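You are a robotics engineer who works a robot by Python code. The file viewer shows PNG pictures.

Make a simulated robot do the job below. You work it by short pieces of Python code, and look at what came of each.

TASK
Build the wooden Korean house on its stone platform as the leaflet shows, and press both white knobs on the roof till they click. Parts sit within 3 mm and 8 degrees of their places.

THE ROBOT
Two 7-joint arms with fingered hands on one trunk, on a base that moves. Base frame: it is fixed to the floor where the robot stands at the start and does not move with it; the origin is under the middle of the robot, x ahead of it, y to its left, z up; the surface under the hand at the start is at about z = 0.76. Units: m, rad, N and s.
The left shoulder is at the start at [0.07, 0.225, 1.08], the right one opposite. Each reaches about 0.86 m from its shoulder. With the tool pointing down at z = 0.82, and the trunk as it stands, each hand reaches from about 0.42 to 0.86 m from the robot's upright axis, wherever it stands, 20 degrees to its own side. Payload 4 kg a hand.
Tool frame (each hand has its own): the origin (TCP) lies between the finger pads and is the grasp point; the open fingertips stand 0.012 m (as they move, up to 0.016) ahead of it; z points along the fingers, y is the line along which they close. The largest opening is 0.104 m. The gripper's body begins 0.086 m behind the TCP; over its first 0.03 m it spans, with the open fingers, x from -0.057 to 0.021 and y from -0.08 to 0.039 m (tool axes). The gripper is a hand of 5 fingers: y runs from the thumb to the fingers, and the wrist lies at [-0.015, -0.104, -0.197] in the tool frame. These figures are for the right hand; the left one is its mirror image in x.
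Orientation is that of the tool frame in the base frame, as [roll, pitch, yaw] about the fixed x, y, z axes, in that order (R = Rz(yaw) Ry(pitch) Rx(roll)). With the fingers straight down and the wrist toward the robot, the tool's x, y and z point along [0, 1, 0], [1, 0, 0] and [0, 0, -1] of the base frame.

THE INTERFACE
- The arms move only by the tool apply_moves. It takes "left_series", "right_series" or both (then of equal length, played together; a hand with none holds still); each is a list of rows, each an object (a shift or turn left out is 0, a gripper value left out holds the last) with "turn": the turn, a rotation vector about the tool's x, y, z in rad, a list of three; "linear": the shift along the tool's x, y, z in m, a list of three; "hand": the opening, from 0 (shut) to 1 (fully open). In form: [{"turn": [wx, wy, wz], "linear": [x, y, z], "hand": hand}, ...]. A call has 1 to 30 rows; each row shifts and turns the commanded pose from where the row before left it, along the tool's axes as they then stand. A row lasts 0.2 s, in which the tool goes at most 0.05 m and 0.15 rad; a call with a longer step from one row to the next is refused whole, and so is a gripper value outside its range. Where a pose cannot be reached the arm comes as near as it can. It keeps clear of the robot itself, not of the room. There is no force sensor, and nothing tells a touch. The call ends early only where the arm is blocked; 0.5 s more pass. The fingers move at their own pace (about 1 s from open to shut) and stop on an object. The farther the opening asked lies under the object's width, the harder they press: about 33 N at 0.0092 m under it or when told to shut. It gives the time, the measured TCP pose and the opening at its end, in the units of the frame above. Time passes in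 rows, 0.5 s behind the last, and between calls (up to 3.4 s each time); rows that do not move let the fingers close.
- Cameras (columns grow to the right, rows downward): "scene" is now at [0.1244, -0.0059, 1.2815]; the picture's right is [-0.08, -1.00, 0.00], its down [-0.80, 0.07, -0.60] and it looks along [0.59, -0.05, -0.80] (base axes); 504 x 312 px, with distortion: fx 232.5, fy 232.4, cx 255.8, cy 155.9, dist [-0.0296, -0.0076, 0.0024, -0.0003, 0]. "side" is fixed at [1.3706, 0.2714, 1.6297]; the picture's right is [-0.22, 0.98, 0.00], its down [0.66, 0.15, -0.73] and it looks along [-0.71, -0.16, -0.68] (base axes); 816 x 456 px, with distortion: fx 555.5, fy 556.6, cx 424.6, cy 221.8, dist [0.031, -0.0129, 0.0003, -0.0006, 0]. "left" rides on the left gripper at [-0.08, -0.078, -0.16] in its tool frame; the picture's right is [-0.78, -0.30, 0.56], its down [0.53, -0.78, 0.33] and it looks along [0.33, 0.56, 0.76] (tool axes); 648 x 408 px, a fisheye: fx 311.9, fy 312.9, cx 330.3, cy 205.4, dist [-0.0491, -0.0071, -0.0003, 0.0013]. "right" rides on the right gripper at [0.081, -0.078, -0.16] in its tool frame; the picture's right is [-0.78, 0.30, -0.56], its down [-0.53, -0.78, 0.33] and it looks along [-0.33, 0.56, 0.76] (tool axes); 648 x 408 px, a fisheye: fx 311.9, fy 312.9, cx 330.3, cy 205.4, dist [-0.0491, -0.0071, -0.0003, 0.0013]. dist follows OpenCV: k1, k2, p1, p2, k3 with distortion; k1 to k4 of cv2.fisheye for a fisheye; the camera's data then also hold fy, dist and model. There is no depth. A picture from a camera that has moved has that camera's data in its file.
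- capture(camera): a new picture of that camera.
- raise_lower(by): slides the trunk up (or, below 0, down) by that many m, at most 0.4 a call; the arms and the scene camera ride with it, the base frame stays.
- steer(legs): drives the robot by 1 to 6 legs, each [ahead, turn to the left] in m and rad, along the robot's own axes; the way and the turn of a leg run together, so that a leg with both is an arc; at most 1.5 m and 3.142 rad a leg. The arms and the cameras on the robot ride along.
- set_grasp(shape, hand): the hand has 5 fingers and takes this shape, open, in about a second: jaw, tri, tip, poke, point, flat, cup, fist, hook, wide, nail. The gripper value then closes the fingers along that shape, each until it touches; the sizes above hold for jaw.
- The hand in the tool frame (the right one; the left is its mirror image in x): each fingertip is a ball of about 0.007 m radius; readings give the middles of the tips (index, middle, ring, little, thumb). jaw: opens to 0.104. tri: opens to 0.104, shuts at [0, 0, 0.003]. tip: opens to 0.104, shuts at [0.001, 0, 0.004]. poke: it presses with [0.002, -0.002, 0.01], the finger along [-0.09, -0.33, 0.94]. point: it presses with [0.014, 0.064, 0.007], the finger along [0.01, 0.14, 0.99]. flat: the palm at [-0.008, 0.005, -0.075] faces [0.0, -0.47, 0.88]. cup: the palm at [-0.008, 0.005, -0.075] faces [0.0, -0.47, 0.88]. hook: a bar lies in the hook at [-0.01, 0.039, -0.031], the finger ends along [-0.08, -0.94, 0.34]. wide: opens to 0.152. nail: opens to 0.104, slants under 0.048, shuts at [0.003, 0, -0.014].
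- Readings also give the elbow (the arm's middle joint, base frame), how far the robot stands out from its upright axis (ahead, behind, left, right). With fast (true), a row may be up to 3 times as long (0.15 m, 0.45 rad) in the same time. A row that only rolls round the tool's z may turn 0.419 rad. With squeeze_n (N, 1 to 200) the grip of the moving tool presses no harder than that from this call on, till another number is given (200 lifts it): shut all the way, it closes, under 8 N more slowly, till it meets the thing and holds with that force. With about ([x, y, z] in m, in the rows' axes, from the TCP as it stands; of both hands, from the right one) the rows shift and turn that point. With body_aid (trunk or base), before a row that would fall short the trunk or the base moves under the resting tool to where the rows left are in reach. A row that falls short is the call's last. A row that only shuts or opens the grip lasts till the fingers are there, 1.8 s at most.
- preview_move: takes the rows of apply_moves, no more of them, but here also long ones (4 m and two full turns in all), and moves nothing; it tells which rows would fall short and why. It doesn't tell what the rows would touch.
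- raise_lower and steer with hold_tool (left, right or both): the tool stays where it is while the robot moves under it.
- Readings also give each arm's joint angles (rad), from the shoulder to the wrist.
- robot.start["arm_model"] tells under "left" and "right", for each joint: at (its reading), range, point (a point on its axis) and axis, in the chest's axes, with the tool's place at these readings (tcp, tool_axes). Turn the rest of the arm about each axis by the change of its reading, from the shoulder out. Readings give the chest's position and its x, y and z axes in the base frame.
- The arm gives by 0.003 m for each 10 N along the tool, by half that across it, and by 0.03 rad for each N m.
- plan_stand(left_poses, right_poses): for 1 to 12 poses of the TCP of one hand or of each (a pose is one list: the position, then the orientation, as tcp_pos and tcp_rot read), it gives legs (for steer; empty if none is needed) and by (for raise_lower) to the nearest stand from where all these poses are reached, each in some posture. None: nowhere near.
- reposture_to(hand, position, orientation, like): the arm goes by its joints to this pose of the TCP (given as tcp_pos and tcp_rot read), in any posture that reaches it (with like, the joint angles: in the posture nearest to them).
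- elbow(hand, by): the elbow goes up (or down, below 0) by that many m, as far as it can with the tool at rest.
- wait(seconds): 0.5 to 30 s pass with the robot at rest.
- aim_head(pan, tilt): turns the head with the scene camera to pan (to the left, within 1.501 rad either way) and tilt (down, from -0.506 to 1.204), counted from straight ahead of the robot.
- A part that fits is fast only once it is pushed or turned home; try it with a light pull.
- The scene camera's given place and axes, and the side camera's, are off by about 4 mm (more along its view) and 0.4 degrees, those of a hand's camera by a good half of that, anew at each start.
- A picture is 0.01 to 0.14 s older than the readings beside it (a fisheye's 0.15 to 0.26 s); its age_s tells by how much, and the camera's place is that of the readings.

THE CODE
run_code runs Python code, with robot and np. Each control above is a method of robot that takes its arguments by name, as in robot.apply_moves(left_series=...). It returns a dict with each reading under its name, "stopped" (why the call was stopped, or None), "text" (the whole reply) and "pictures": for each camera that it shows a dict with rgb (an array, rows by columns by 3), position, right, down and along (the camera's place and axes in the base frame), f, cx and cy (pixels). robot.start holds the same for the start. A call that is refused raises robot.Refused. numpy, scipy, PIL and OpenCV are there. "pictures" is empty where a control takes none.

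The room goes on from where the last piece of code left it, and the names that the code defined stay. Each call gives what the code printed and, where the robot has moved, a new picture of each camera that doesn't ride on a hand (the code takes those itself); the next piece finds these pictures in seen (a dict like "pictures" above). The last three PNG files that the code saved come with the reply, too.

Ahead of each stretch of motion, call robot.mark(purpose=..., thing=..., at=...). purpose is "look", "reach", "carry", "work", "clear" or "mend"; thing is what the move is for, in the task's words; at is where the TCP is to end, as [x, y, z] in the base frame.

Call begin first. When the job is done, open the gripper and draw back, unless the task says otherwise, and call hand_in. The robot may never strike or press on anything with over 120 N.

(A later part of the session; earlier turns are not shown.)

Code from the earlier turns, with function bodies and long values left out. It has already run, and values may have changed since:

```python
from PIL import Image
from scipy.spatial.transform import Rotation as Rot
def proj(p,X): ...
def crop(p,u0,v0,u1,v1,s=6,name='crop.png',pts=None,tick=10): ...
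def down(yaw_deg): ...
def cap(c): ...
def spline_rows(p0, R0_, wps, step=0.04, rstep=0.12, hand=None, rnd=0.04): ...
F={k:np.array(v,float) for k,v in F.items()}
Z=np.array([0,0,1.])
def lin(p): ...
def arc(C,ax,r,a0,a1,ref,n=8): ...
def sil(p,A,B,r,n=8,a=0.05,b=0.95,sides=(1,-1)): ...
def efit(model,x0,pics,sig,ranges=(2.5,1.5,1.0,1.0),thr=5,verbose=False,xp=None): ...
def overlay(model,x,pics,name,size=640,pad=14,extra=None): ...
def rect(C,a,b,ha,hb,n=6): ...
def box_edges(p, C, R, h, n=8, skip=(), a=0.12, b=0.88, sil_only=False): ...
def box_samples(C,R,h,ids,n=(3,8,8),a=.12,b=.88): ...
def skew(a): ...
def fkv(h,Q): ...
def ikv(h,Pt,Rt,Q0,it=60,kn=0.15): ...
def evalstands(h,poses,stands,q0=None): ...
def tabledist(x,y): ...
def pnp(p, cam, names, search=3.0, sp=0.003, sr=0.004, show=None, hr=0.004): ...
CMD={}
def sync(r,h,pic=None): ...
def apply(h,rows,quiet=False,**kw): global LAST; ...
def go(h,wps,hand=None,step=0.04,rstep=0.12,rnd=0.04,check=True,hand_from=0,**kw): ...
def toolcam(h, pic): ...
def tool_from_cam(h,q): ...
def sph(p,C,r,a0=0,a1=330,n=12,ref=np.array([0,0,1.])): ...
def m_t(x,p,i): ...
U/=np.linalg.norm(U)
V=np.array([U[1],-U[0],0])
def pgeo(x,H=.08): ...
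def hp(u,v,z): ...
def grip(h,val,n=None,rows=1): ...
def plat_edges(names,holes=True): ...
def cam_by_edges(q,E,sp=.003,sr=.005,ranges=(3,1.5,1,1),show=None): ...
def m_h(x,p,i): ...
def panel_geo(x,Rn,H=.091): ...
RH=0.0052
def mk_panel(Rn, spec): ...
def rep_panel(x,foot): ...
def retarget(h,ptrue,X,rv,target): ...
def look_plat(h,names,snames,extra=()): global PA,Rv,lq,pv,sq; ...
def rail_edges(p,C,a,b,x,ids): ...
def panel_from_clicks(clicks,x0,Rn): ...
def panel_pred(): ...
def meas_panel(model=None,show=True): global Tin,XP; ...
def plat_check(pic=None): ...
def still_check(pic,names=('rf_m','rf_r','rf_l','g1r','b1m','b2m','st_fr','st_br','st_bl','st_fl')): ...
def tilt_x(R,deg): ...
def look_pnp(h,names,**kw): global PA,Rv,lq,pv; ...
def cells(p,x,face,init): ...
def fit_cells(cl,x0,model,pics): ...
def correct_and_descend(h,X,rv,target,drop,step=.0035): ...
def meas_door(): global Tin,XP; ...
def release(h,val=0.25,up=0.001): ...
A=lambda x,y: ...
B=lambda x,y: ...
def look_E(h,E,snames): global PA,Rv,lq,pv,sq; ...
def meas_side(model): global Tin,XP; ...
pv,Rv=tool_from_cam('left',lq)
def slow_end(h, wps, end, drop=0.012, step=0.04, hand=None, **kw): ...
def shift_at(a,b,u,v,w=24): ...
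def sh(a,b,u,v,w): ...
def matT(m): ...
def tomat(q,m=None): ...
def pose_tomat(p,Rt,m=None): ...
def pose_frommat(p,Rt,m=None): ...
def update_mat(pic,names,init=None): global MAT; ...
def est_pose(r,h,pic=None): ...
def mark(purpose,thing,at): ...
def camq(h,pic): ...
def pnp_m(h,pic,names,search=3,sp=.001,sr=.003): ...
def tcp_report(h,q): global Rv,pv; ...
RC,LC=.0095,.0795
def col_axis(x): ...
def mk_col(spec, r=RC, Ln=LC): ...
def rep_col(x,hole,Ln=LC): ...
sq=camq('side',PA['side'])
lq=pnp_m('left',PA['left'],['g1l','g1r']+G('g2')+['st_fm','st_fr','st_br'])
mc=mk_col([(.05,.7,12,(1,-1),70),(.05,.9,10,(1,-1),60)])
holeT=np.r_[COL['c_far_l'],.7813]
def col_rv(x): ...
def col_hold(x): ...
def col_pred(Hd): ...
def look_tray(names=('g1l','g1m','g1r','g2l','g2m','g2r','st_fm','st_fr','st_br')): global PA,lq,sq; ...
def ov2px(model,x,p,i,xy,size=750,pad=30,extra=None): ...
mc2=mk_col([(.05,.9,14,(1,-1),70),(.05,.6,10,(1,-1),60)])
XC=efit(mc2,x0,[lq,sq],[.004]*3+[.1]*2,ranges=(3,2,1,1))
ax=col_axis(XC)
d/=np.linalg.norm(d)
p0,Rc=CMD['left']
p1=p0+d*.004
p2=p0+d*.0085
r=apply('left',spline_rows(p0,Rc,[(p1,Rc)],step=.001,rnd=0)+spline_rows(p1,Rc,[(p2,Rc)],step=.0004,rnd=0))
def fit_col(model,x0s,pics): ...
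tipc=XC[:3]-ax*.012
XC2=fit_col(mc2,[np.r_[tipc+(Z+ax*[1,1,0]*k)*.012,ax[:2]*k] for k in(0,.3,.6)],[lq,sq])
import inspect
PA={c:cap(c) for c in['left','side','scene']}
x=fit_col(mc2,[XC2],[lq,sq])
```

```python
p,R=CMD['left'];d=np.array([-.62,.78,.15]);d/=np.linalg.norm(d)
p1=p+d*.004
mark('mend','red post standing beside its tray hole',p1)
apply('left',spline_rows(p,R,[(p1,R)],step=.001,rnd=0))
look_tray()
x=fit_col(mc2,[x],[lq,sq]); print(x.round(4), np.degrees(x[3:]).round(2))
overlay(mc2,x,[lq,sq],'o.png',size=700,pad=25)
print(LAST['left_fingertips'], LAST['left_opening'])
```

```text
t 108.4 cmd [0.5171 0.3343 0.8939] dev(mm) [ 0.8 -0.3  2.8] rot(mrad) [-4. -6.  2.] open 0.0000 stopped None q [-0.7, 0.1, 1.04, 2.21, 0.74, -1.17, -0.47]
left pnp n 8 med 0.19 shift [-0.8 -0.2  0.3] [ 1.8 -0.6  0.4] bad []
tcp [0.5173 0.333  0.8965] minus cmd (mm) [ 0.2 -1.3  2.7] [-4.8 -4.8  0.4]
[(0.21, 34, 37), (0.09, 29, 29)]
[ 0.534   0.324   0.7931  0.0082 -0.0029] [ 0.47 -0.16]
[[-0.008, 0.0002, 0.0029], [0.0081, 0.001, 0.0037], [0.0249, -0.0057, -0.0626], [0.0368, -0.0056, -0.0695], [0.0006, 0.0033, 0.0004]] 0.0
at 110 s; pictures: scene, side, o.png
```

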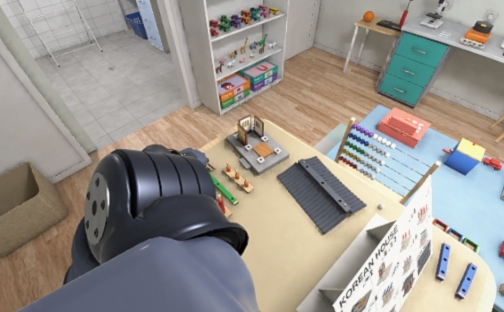

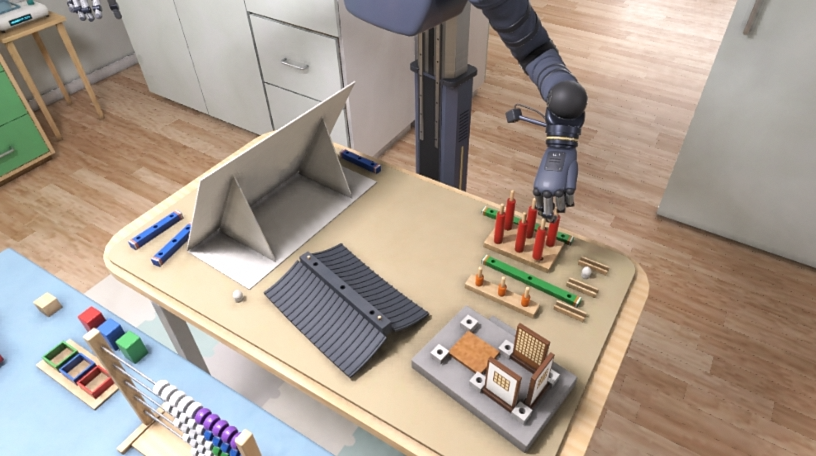

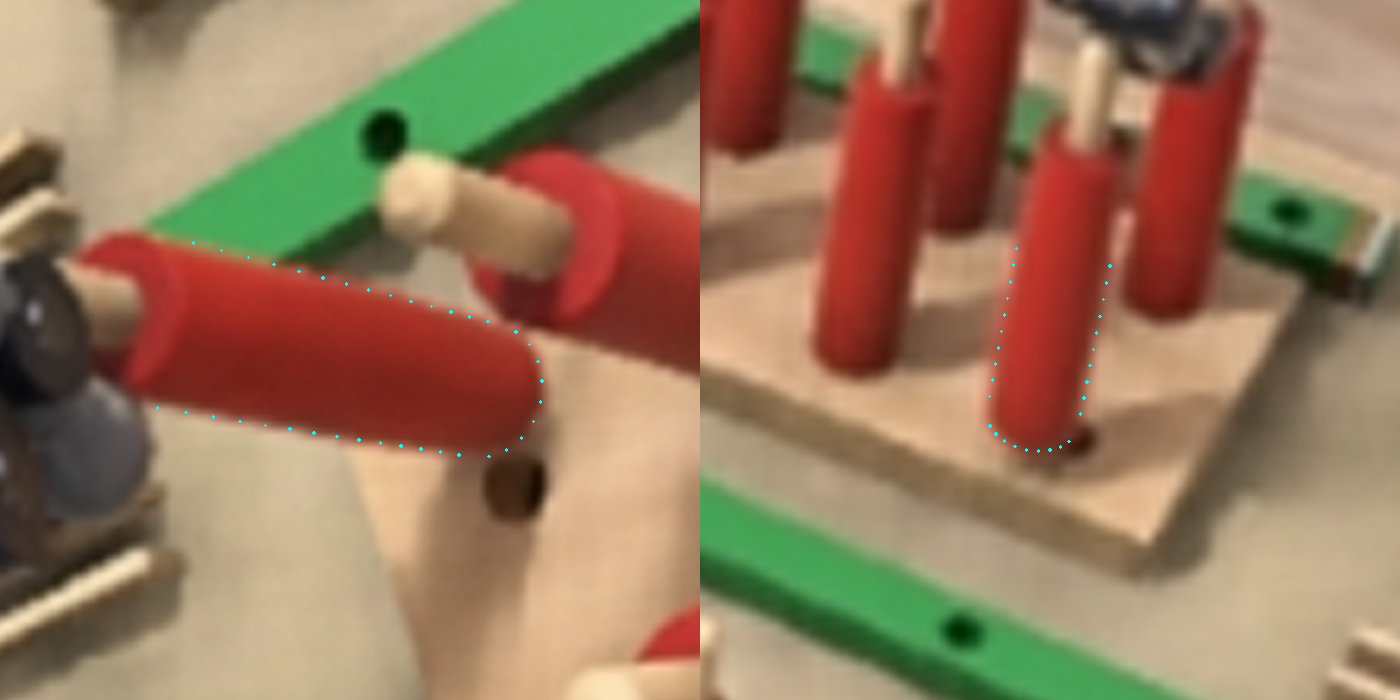

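```python
XC3=x.copy()
def prev(h,wps,p0=None):
    rows=spline_rows(*CMD[h],wps,step=.1,rstep=.3,rnd=.01)
    return robot.preview_move(**{h+'_series':rows[:30]})['text']
for nm,yaws in [('st_bl',[17,-28]),('st_bm',[-28]),('st_br',[-28]),('st_fl',[-28,17,45,62,107])]:
    for y in yaws:
        print(nm,y,prev('left',[(np.array([.534,.324,.95]),down(0)),(F[nm]+Z*.14,down(y)),(F[nm]+Z*.075,down(y))])[:300])
```

```text
st_bl 17 every row is in reach
left fingertips at the last pose, as now bent (base frame): [[0.9, 0.316, 0.883], [0.897, 0.334, 0.883], [0.887, 0.347, 0.949], [0.883, 0.357, 0.954], [0.903, 0.325, 0.885]]
st_bl -28 every row is in reach
left fingertips at the last pose, as now bent (base frame): [[0.894, 0.318, 0.883], [0.905, 0.333, 0.883], [0.906, 0.349, 0.949], [0.911, 0.359, 0.954], [0.903, 0.322, 0.885]]
st_bm -28 every row is in reach
left fingertips at the last pose, as now bent (base frame): [[0.855, 0.243, 0.883], [0.865, 0.258, 0.883], [0.867, 0.274, 0.949], [0.871, 0.284, 0.954], [0.863, 0.247, 0.885]]
st_br -28 every row is in reach
left fingertips at the last pose, as now bent (base frame): [[0.815, 0.167, 0.884], [0.826, 0.182, 0.884], [0.827, 0.199, 0.95], [0.832, 0.209, 0.954], [0.824, 0.172, 0.886]]
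st_fl -28 every row is in reach
left fingertips at the last pose, as now bent (base frame): [[0.819, 0.357, 0.883], [0.829, 0.372, 0.883], [0.831, 0.388, 0.949], [0.835, 0.399, 0.954], [0.827, 0.362, 0.885]]
st_fl 17 every row is in reach
left fingertips at the last pose, as now bent (base frame): [[0.825, 0.356, 0.883], [0.822, 0.374, 0.883], [0.812, 0.386, 0.949], [0.807, 0.397, 0.954], [0.828, 0.365, 0.885]]
st_fl 45 every row is in reach
left fingertips at the last pose, as now bent (base frame): [[0.829, 0.358, 0.883], [0.817, 0.372, 0.883], [0.803, 0.378, 0.949], [0.794, 0.385, 0.954], [0.827, 0.367, 0.885]]
st_fl 62 every row is in reach
left fingertips at the last pose, as now bent (base frame): [[0.83, 0.359, 0.883], [0.815, 0.369, 0.883], [0.799, 0.371, 0.949], [0.789, 0.376, 0.954], [0.826, 0.367, 0.885]]
st_fl 107 every row is in reach
left fingertips at the last pose, as now bent (base frame): [[0.832, 0.365, 0.883], [0.814, 0.362, 0.883], [0.801, 0.352, 0.949], [0.791, 0.348, 0.954], [0.822, 0.368, 0.885]]
at 110 s; pictures: scene, side
```

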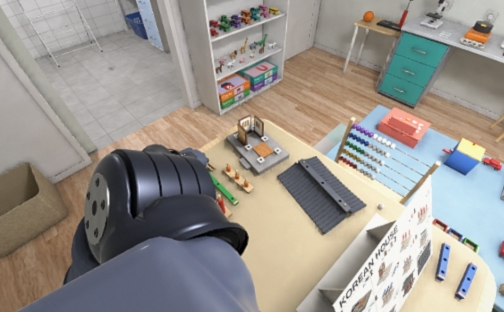

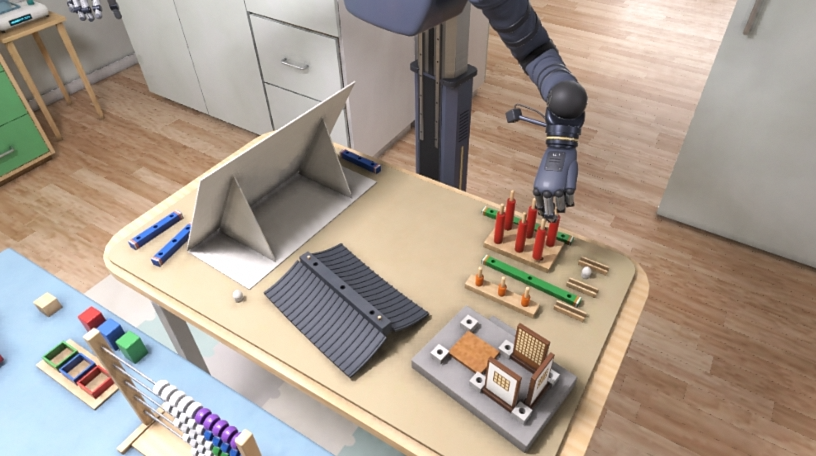

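```python
p,R=CMD['left'];Rg=down(17)
c=XC3[:3]+col_axis(XC3)*.04; c=np.array([.5339,.3239,0])
off=np.array([1,-.7,2.8])*1e-3
pg=np.array([c[0],c[1],.8696])+Rg[:,1]*.0008-off
p1=p+np.array([-.003,.003,.026]);p2=pg.copy();p2[2]=.922;p3=pg.copy();p3[2]=.892
rows=spline_rows(p,R,[(p1,R)],step=.009,rnd=0)
r2=spline_rows(p1,R,[(p2,Rg)],step=.01,rstep=.11,rnd=0)+spline_rows(p2,Rg,[(p3,Rg)],step=.006,rnd=0)
for w in r2:w['hand']=.36
mark('mend','red post: grip anew by its red body',pg)
r=apply('left',rows+r2)
print(r['left_fingertips'])
look_tray()
mc3=mk_col([(0.05,0.9,14,(1,-1),70),(0.05,0.7,10,(1,-1),60)])
x=fit_col(mc3,[XC3],[lq,sq]); print(x.round(4), np.degrees(x[3:]).round(2))
print('post in tool',(Rv.T@(np.r_[x[:2],.8726]-pv)*1000).round(1))
tips=pv+np.array(r['left_fingertips'])@Rv.T
overlay(mc3,x,[lq,sq],'o.png',size=700,pad=35,extra=tips)
Image.fromarray(PA['left']['rgb']).resize((1296,816),Image.BICUBIC).save('l.png')
```

```text
t 113.5 cmd [0.5337 0.3248 0.892 ] dev(mm) [1.2 0.1 3.4] rot(mrad) [-1.  2.  2.] open 0.0361 stopped None q [-0.48, 0.02, 1.06, 2.22, 0.47, -1.31, -0.0]
[[-0.0093, 0.0255, 0.0035], [0.0086, 0.0257, 0.0036], [0.0252, -0.0068, -0.0564], [0.0367, -0.0076, -0.0622], [-0.0006, -0.0276, 0.0028]]
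left pnp n 7 med 0.16 shift [-0.1  0.   0.8] [ 0.8  0.6 -0.1] bad []
tcp [0.5345 0.3238 0.8951] minus cmd (mm) [ 0.9 -1.   3.1] [-1.8  2.2  2.2]
[(0.28, 34, 37), (0.13, 29, 29)]
[ 5.340e-01  3.239e-01  7.931e-01 -2.000e-04 -3.400e-03] [-0.01 -0.2 ]
post in tool [ 0.3 -0.4 22.5]
at 114 s; pictures: scene, side, o.png, l.png
```

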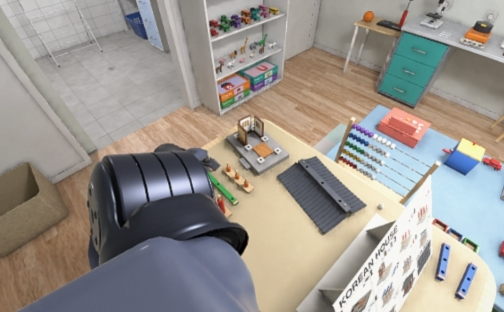

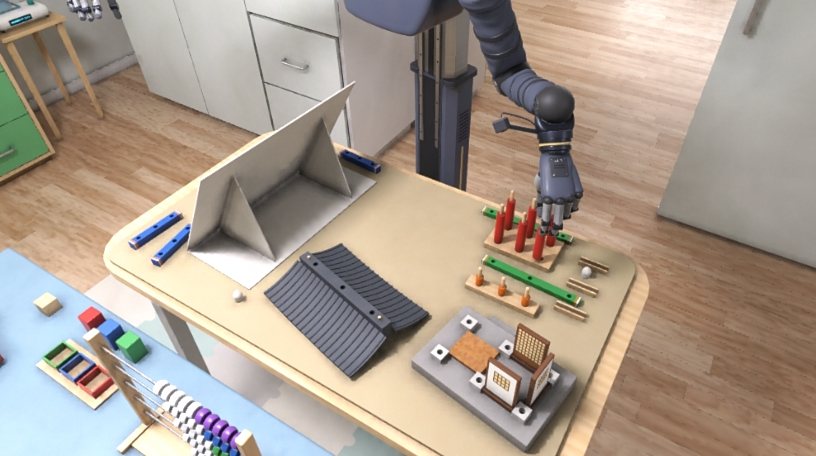

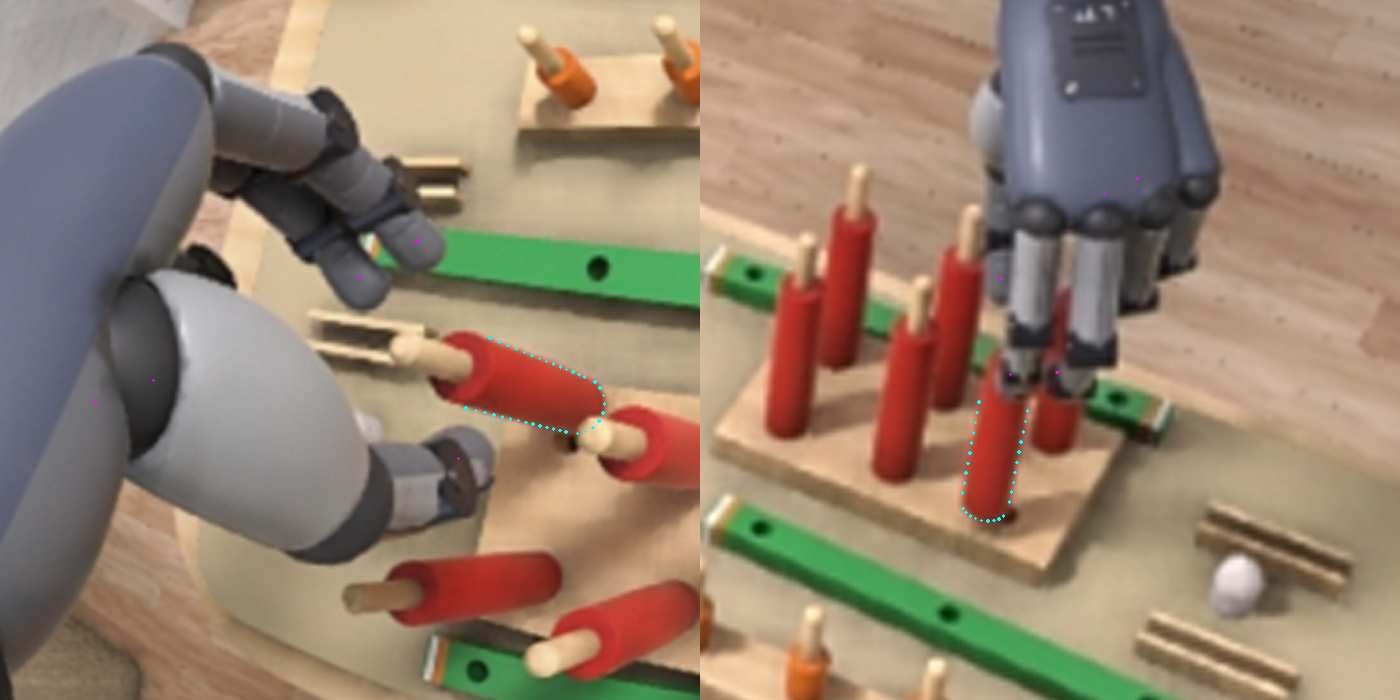

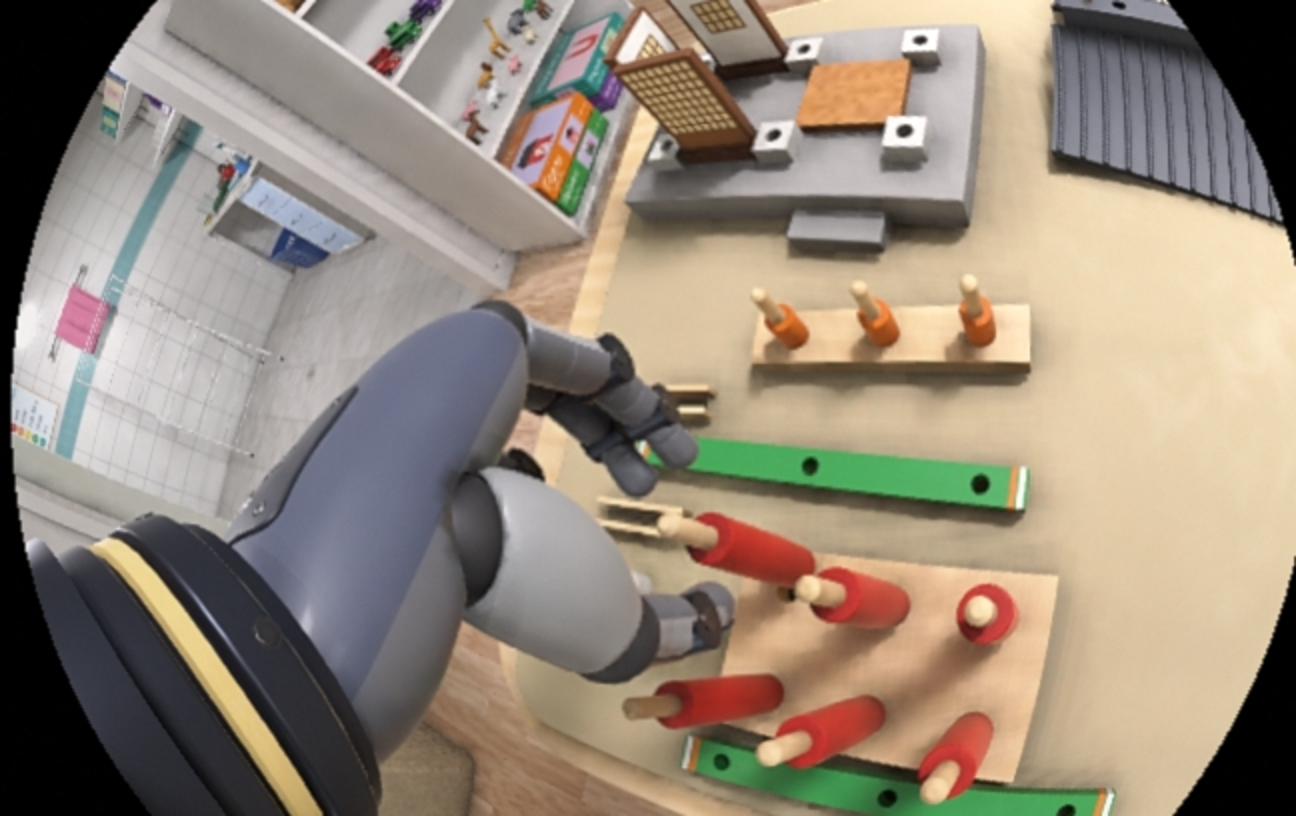

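```python
p,R=CMD['left']
p1=p+R@np.array([.0006,-.0005,.0255])
apply('left',spline_rows(p,R,[(p1,R)],step=.007,rnd=0))
r=grip('left',0,12)
look_tray()
x=fit_col(mc3,[x],[lq,sq]); print(x.round(4), np.degrees(x[3:]).round(2))
rep_col(x,holeT)
tips=pv+np.array(r['left_fingertips'])@Rv.T
overlay(mc3,x,[lq,sq],'o.png',size=700,pad=35,extra=tips)
```

```text
t 114.7 cmd [0.533  0.3253 0.8665] dev(mm) [ 0.4 -0.6  2. ] rot(mrad) [-1.  2.  2.] open 0.0361 stopped None q [-0.48, -0.01, 1.04, 2.17, 0.45, -1.23, -0.03]
t 116.6 cmd [0.533  0.3253 0.8665] dev(mm) [ 0.6 -0.6  2.1] rot(mrad) [-1.  2.  2.] open 0.0101 stopped None q [-0.48, -0.01, 1.04, 2.17, 0.45, -1.23, -0.03]
  tips [[-0.0089, 0.015, 0.0033], [0.0093, 0.0136, 0.0038], [0.0251, -0.0082, -0.0607], [0.036, -0.0079, -0.0664], [-0.0001, -0.0118, 0.0031]]
left pnp n 6 med 0.06 shift [-0.   0.6 -0. ] [ 1.5 -0.8 -0.4] bad []
tcp [0.5339 0.3242 0.8692] minus cmd (mm) [ 0.9 -1.1  2.7] [-1.2  1.9  2.3]
[(0.23, 33, 37), (0.13, 26, 29)]
[0.5326 0.3246 0.7935 0.0513 0.0024] [2.94 0.14]
foot [0.5326 0.3246 0.7935] peg tip off U,V (mm) -4.3 10.31 tip above hole 2.2 tilt U,V deg [1.5  2.53] top in tool [-0.3  2.8 -3.8]
at 117 s; pictures: scene, side, o.png
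```

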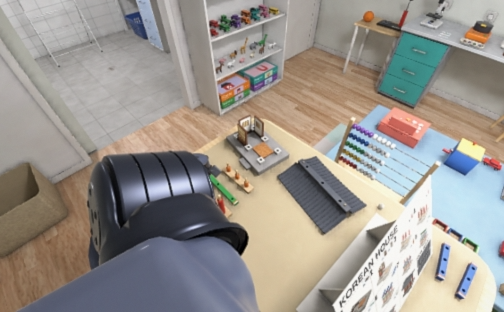

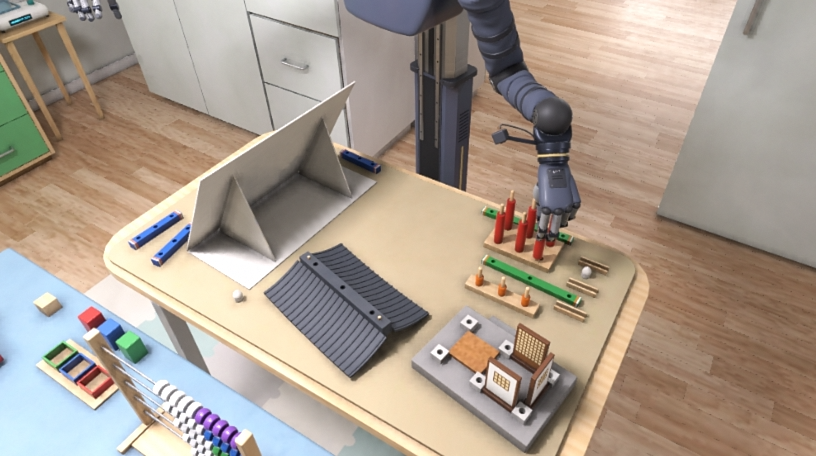

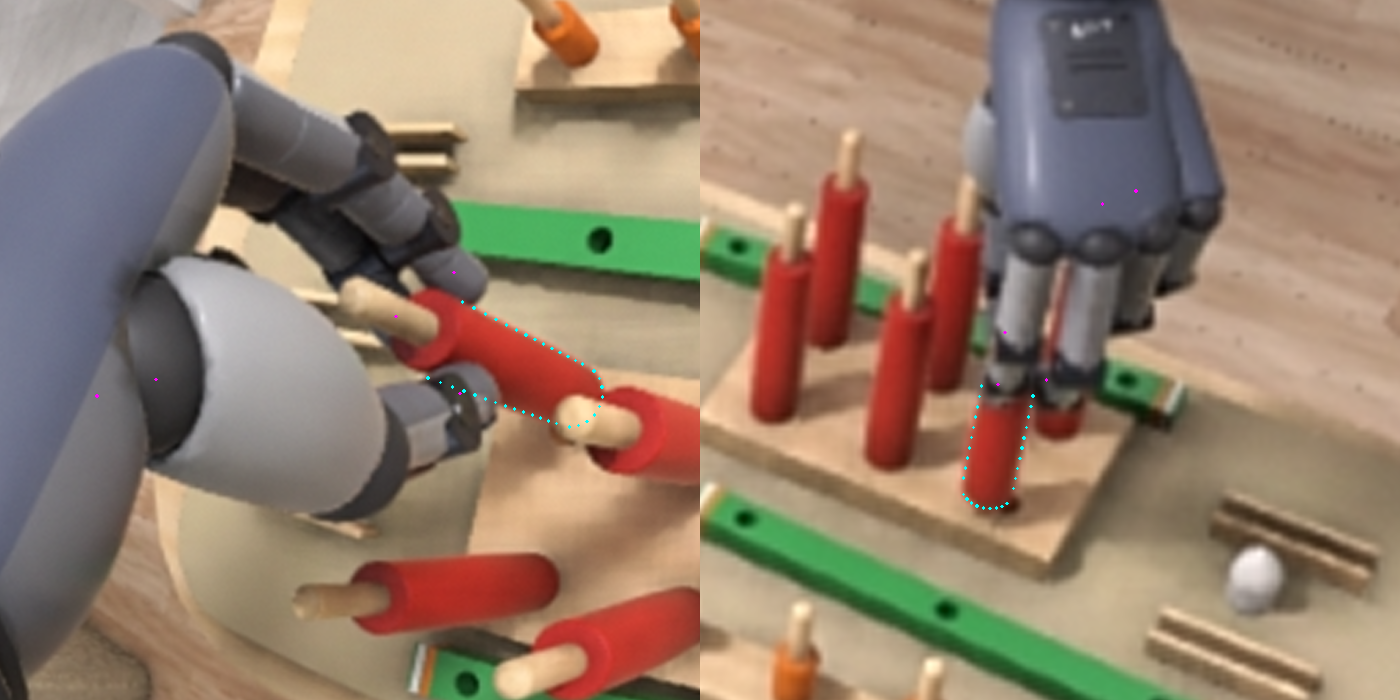

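```python
Hd=col_hold(x)
def col_cmd(Hd,foot,yaw,off=np.array([.9,-1.0,2.7])*1e-3):
    Rt=down(yaw);a=Rt@Hd[1];c=np.cross(a,Z);Rt=Rot.from_rotvec(c/max(np.linalg.norm(c),1e-9)*np.arcsin(np.linalg.norm(c))).as_matrix()@Rt
    return foot-Rt@Hd[0]-off,Rt
p,R=CMD['left']
pe,Re=col_cmd(Hd,F['st_bl']+Z*.094,17)
mark('carry','red post, back left',col_cmd(Hd,F['st_bl'],17)[0])
r=slow_end('left',[(p+Z*.02,R),(p+np.array([.05,0,.085]),R),(np.array([.72,.324,.99]),Re),(pe+np.array([-.02,0,.012]),Re)],(pe,Re),drop=.01)
print(r['left_fingertips'])
def look_p(h,names,snames,extra=()):
    global PA,lq,sq
    PA={c:cap(c) for c in[h,'side']+list(extra)}
    lq=cam_by_edges(camq(h,PA[h]),plat_edges(names));print(h,cam_by_edges.info)
    sq=cam_by_edges(camq('side',PA['side']),plat_edges(snames));print('side',cam_by_edges.info)
    tcp_report(h,lq)
look_p('left',['st_bm','st_br','st_fr','st_fm'],['st_bl','st_bm','st_br','st_fr','st_fm'])
mc4=mk_col([(0.05,0.6,12,(1,-1),70),(0.05,0.7,10,(1,-1),60)])
x=fit_col(mc4,[col_pred(Hd)],[lq,sq]); rep_col(x,F['st_bl'])
tips=pv+np.array(r['left_fingertips'])@Rv.T
overlay(mc4,x,[lq,sq],'o.png',size=700,pad=45,extra=np.r_[tips[[0,1,4]],[F['st_bl']]])
Image.fromarray(PA['left']['rgb']).resize((1296,816),Image.BICUBIC).save('l.png')
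```

```text
t 119.8 cmd [0.8923 0.3238 0.9739] dev(mm) [1.4 1.6 2.4] rot(mrad) [-5.  1.  4.] open 0.0102 stopped None q [0.46, 0.75, 0.46, 1.13, 0.29, -1.22, 0.17]
[[-0.01, 0.0145, 0.0038], [0.0093, 0.0136, 0.0038], [0.0251, -0.0052, -0.0662], [0.0372, -0.0049, -0.072], [-0.0018, -0.0115, 0.0026]]
left cam shift [ 0.1  0.1 -0.2] turn [ 0.4  0.1 -0.4] [(0.1, 87, 112)]
side cam shift [-0.3 -1.7 -0.5] turn [ 1.   0.4 -0.7] [(0.1, 139, 140)]
tcp [0.8945 0.325  0.9769] minus cmd (mm) [2.2 1.3 3.1] [-5.4  1.4  3.5]
[(0.18, 32, 33), (0.23, 26, 29)]
foot [0.8968 0.3248 0.9014] peg tip off U,V (mm) 2.26 0.21 tip above hole 84.4 tilt U,V deg [-3.05  0.07] top in tool [-4.  -0.6 -3.8]
at 120 s; pictures: scene, side, o.png, l.png
```

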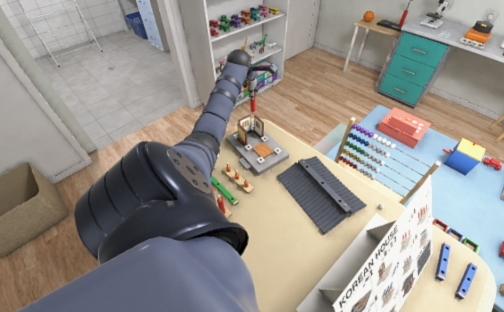

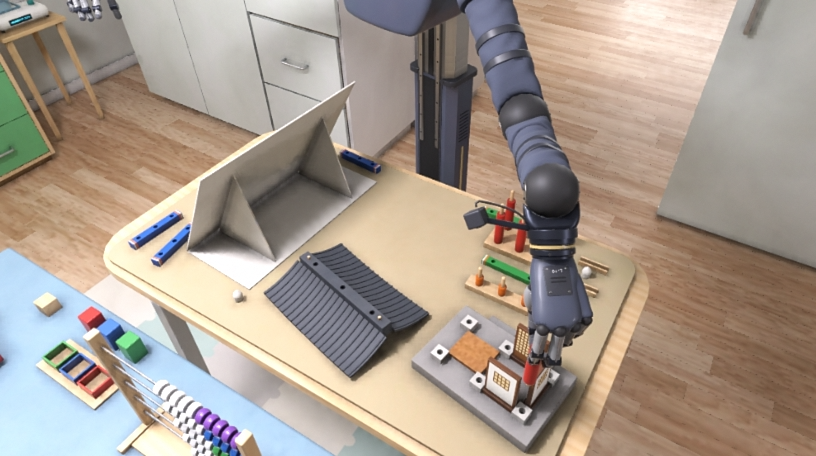

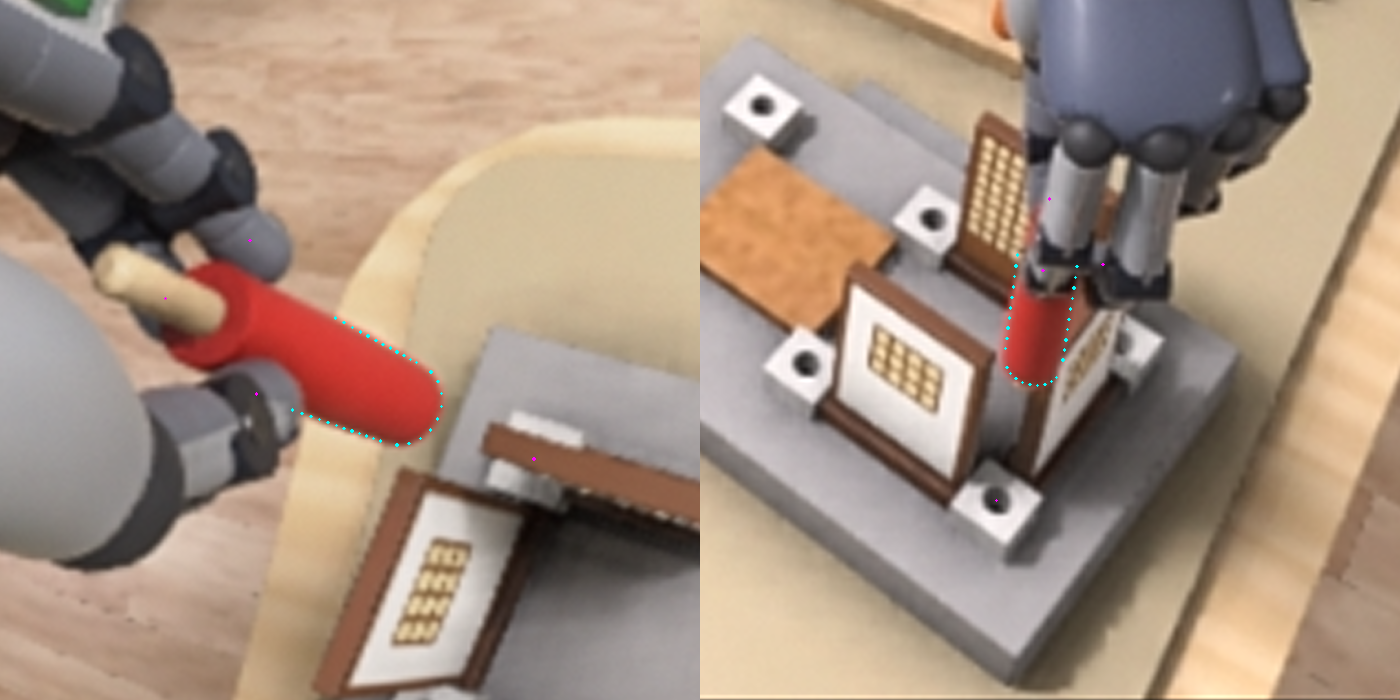

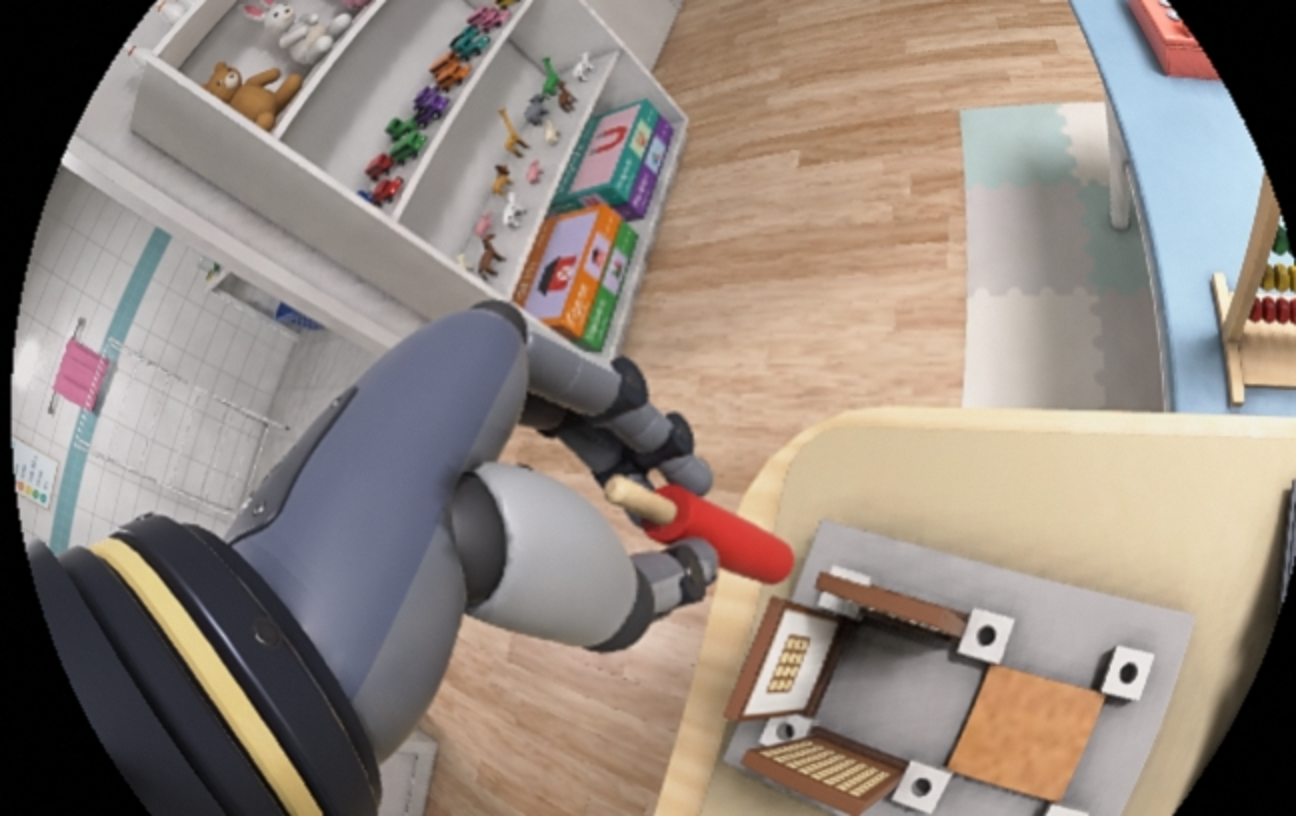

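```python
def circ(t):
    t=np.array(t)[[0,1,4]];A=2*(t[1:,:2]-t[0,:2]);b=(t[1:,:2]**2).sum(1)-(t[0,:2]**2).sum();c=np.linalg.solve(A,b);return c,np.linalg.norm(t[0,:2]-c)
def mk_post(spec,r=RC,Ln=LC,pl=.028):
    # x = top centre, axis slopes ; spec per picture: dict(up=(a,b),lo=(a,b),arc=ha,peg=(a,b),rim=ha)
    def m(x,p,i):
        ax=col_axis(x);T=x[:3];B=T-ax*Ln;s=spec[i];o=[]
        if 'a' in s:o.append(sil(p,B,T,r,12,*s['a'],(1,)))
        if 'b' in s:o.append(sil(p,B,T,r,12,*s['b'],(-1,)))
        if 'arc' in s:o.append(arc(B,ax,r,-s['arc'],s['arc'],p['position']-B,9))
        if 'rim' in s:o.append(arc(T,ax,r,s['rim'][0],s['rim'][1],p['position']-B,9))
        if 'peg' in s:o.append(sil(p,T,T+ax*pl,.004,6,*s['peg'],(1,-1)))
        if 'base' in s:o.append(arc(T,ax,.004,-70,70,p['position']-B,5))
        return np.concatenate(o)
    return m
def top2foot(y,Ln=LC): return np.r_[y[:3]-col_axis(y)*Ln,y[3:]]
def foot2top(x,Ln=LC): return np.r_[x[:3]+col_axis(x)*Ln,x[3:]]
def fit_held(model,Hd,pics,Ln=LC,sig=(.0008,.0008,.0012,.06,.06),starts=((0,0),)):
    y0=foot2top(col_pred(Hd),Ln);best=None
    for s in starts:
        y=efit(model,y0+np.r_[0,0,0,s],pics,sig,ranges=(3,2,1,1),xp=y0);sc_=sum((m[0] if m[0] is not None else 1)+1-m[1]/m[2] for m in efit.rms)
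        if best is None or sc_<best[0]: best=(sc_,y,efit.rms,efit.sd)
    print(best[2],'sd',(best[3]*1000).round(1));return best[1]
print(circ(r['left_fingertips']))
mp=mk_post([dict(a=(.05,.7),b=(.05,.5),arc=70,rim=(-60,60),peg=(.15,.8),base=1),dict(a=(.05,.6),b=(.05,.6),arc=60)])
y=fit_held(mp,Hd,[lq,sq]);x=top2foot(y);rep_col(x,F['st_bl'])
overlay(mp,y,[lq,sq],'o.png',size=700,pad=15)
y1=fit_held(mp,Hd,[lq]);rep_col(top2foot(y1),F['st_bl'])
```

```text
(array([-0.00086113,  0.00308918]), np.float64(0.014619362264109292))
[(0.23, 55, 59), (0.35, 24, 33)] sd [0.1 0.2 0.3 1.6 2.2]
foot [0.8967 0.3246 0.9014] peg tip off U,V (mm) 1.39 0.07 tip above hole 84.5 tilt U,V deg [0.79 0.46] top in tool [-0.8  3.3 -3.8]
[(0.2, 54, 59)] sd [0.3 0.4 0.7 1.9 2.6]
foot [0.8964 0.3242 0.9026] peg tip off U,V (mm) 0.95 -0.03 tip above hole 85.7 tilt U,V deg [0.54 0.47] top in tool [-1.3  2.7 -5. ]
at 120 s; pictures: o.png
```

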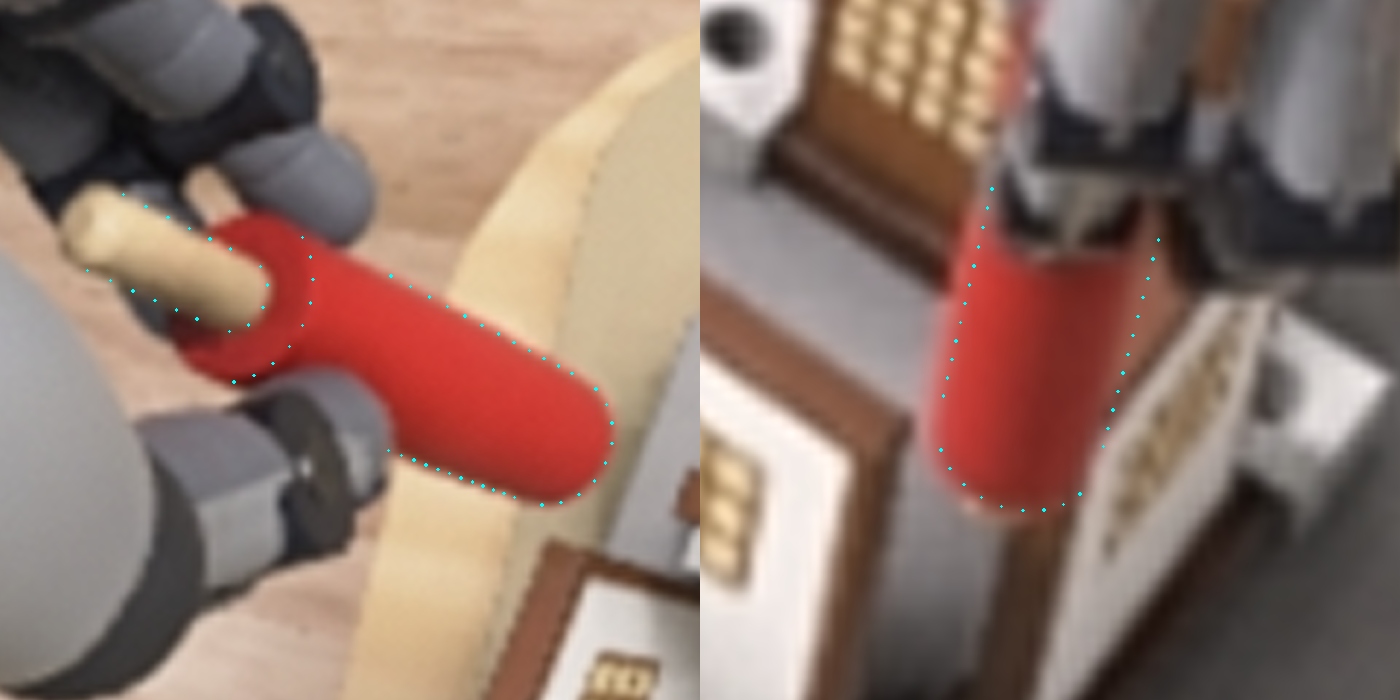

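```python
def cdesc(h,X,rv,target,slow=.012,step=.015,sstep=.004,**kw):
    # correct sideways during the first part of the descent, end slowly
    p0,Rc=CMD[h];p2,R2=retarget(h,pv,X,rv,target);drop=p0[2]-p2[2]
    if drop>slow+.01:
        p1=p2+Z*max(slow,drop-.012)
        rows=spline_rows(p0,Rc,[(p1,R2)],step=.012,rstep=.05,rnd=0)
        if drop-.012>slow+.002: rows+=spline_rows(p1,R2,[(p2+Z*slow,R2)],step=step,rnd=0);p1=p2+Z*slow
        rows+=spline_rows(p1,R2,[(p2,R2)],step=sstep,rnd=0)
    else:
        p1=p2+Z*drop
        rows=spline_rows(p0,Rc,[(p1,R2)],step=.003,rstep=.03,rnd=0)+spline_rows(p1,R2,[(p2,R2)],step=sstep,rnd=0)
    return apply(h,rows,**kw)
ym=(y+y1)/2;x=top2foot(ym);Hd=col_hold(x)
r=cdesc('left',x[:3],col_rv(x),F['st_bl']+Z*.019)
look_p('left',['st_bm','st_br','st_fr','st_fm'],['st_bm','st_br','st_fr','st_fm'])
mp=mk_post([dict(a=(.25,.7),b=(.25,.5),rim=(-60,60),peg=(.15,.8),base=1),dict(a=(.05,.6),b=(.05,.6),arc=60)])
y=fit_held(mp,Hd,[lq,sq]);x=top2foot(y);rep_col(x,F['st_bl'])
rep_col(col_pred(Hd),F['st_bl'])
overlay(mp,y,[lq,sq],'o.png',size=700,pad=30,extra=np.r_[arc(F['st_bl'],Z,RH,0,330,U,12)[:,:3],rect(F['st_bl'],U,V,.012,.012,4)[:,:3]])
```

```text
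t 122.1 cmd [0.8907 0.3222 0.8978] dev(mm) [ 0.2 -0.4  2.5] rot(mrad) [-8. -1.  4.] open 0.0102 stopped None q [0.4, 0.68, 0.46, 1.02, 0.27, -1.02, 0.17]
left cam shift [ 2.2 -0.   1.9] turn [ 1.7 -0.  -1.1] [(0.09, 65, 112)]
side cam shift [-0.2 -1.   0.1] turn [ 0.6  0.1 -0.1] [(0.1, 110, 112)]
tcp [0.8919 0.3216 0.9017] minus cmd (mm) [ 1.2 -0.6  3.9] [-6.2  1.8  3.7]
[(0.21, 47, 50), (0.31, 33, 33)] sd [0.2 0.2 0.4 3.8 4.9]
foot [0.8932 0.3207 0.8259] peg tip off U,V (mm) -3.76 -1.24 tip above hole 9.0 tilt U,V deg [1.34 0.91] top in tool [-0.8  3.4 -3.5]
foot [0.8948 0.3214 0.8268] peg tip off U,V (mm) -2.21 0.0 tip above hole 9.9 tilt U,V deg [ 0.05 -0.  ] top in tool [-1.1  3.  -4.4]
at 122 s; pictures: scene, side, o.png
```

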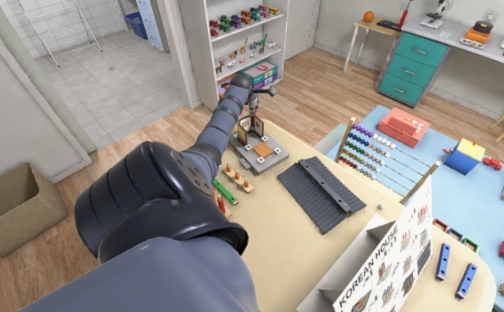

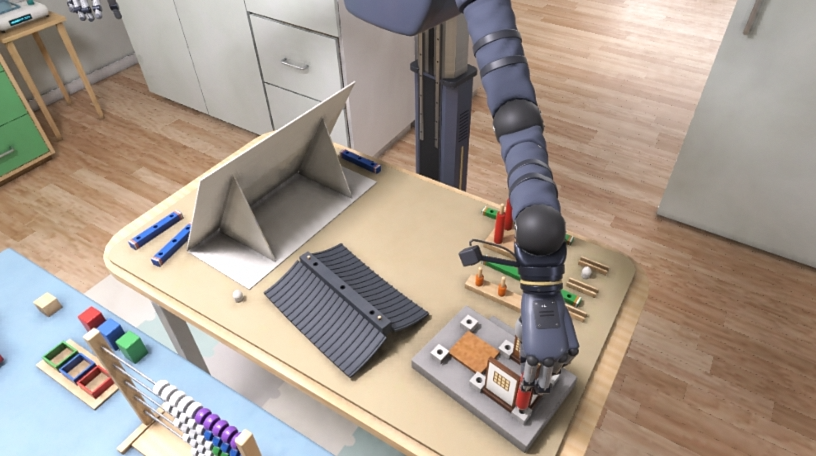

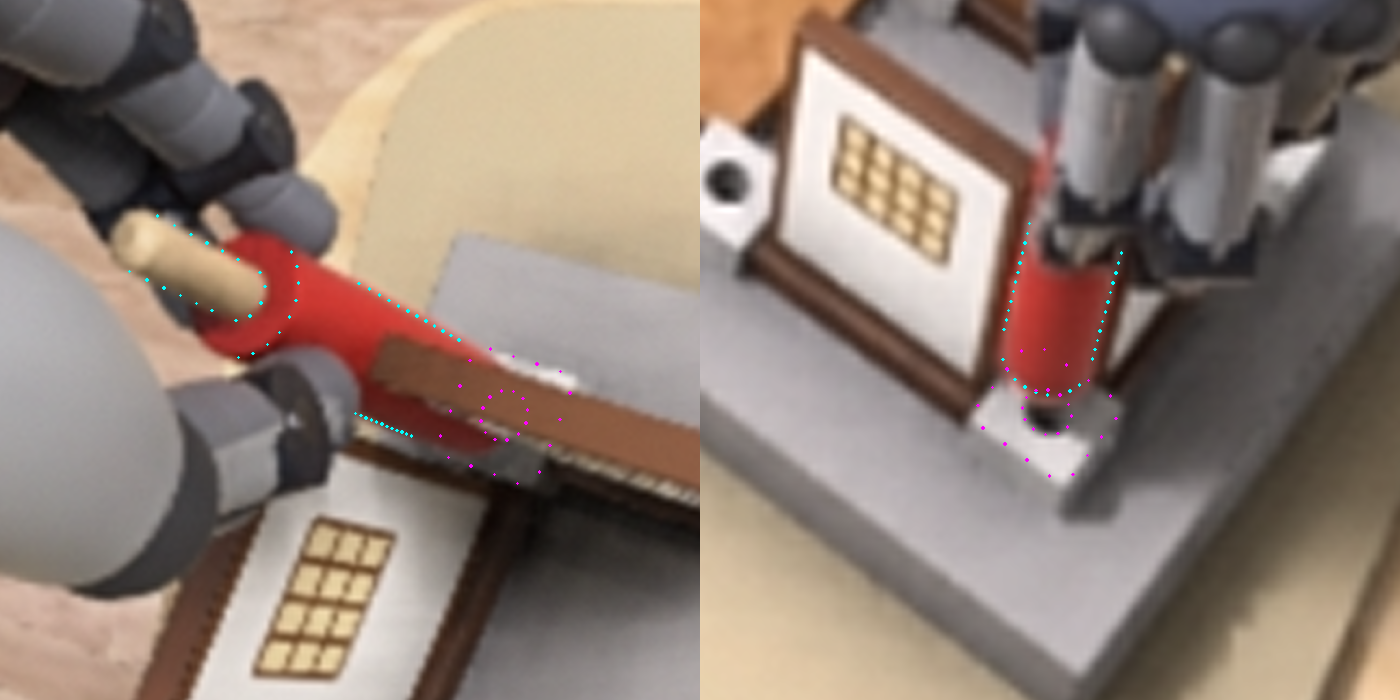

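```python
print(F['st_bl'])
def ring(p,B,r=RC,ha=90): return arc(B,Z,r,-ha,ha,p['position']-B,13)[:,:3]
xp_=col_pred(Hd)
ims=[]
for p in (lq,sq):
    c=proj(p,xp_[None,:3])[0];w=28 if p is lq else 18
    B=xp_[:3];pts=np.r_[ring(p,B),sil(p,B,B+Z*.05,RC,6)[:,:3]]
    ims.append(crop(p,c[0]-w,c[1]-w,c[0]+w,c[1]+w,s=int(700/(2*w)),name=None,pts=proj(p,pts)))
M=Image.new('RGB',(1400,700));M.paste(ims[0],(0,0));M.paste(ims[1],(700,0));M.save('o.png')
lq2=pnp_m('left',PA['left'],['st_bm','st_br','st_fr','st_fm','st_fl'],sp=.002,sr=.004);print(tool_from_cam('left',lq2)[0])
print(est_pose(r,'left')[0], tool_from_cam('left',camq('left',PA['left']))[0])
Image.fromarray(PA['left']['rgb']).resize((1296,816),Image.BICUBIC).save('l.png')
```

```text
[0.89581389 0.32334043 0.80696133]
left pnp n 2 med 0.12 shift [1.7 0.6 3.8] [ 1.1 -1.  -1.2] bad []
[0.89146732 0.32210994 0.90366594]
[0.89087899 0.32181351 0.9002362 ] [0.88952295 0.32137773 0.89970764]
at 122 s; pictures: o.png, l.png
```

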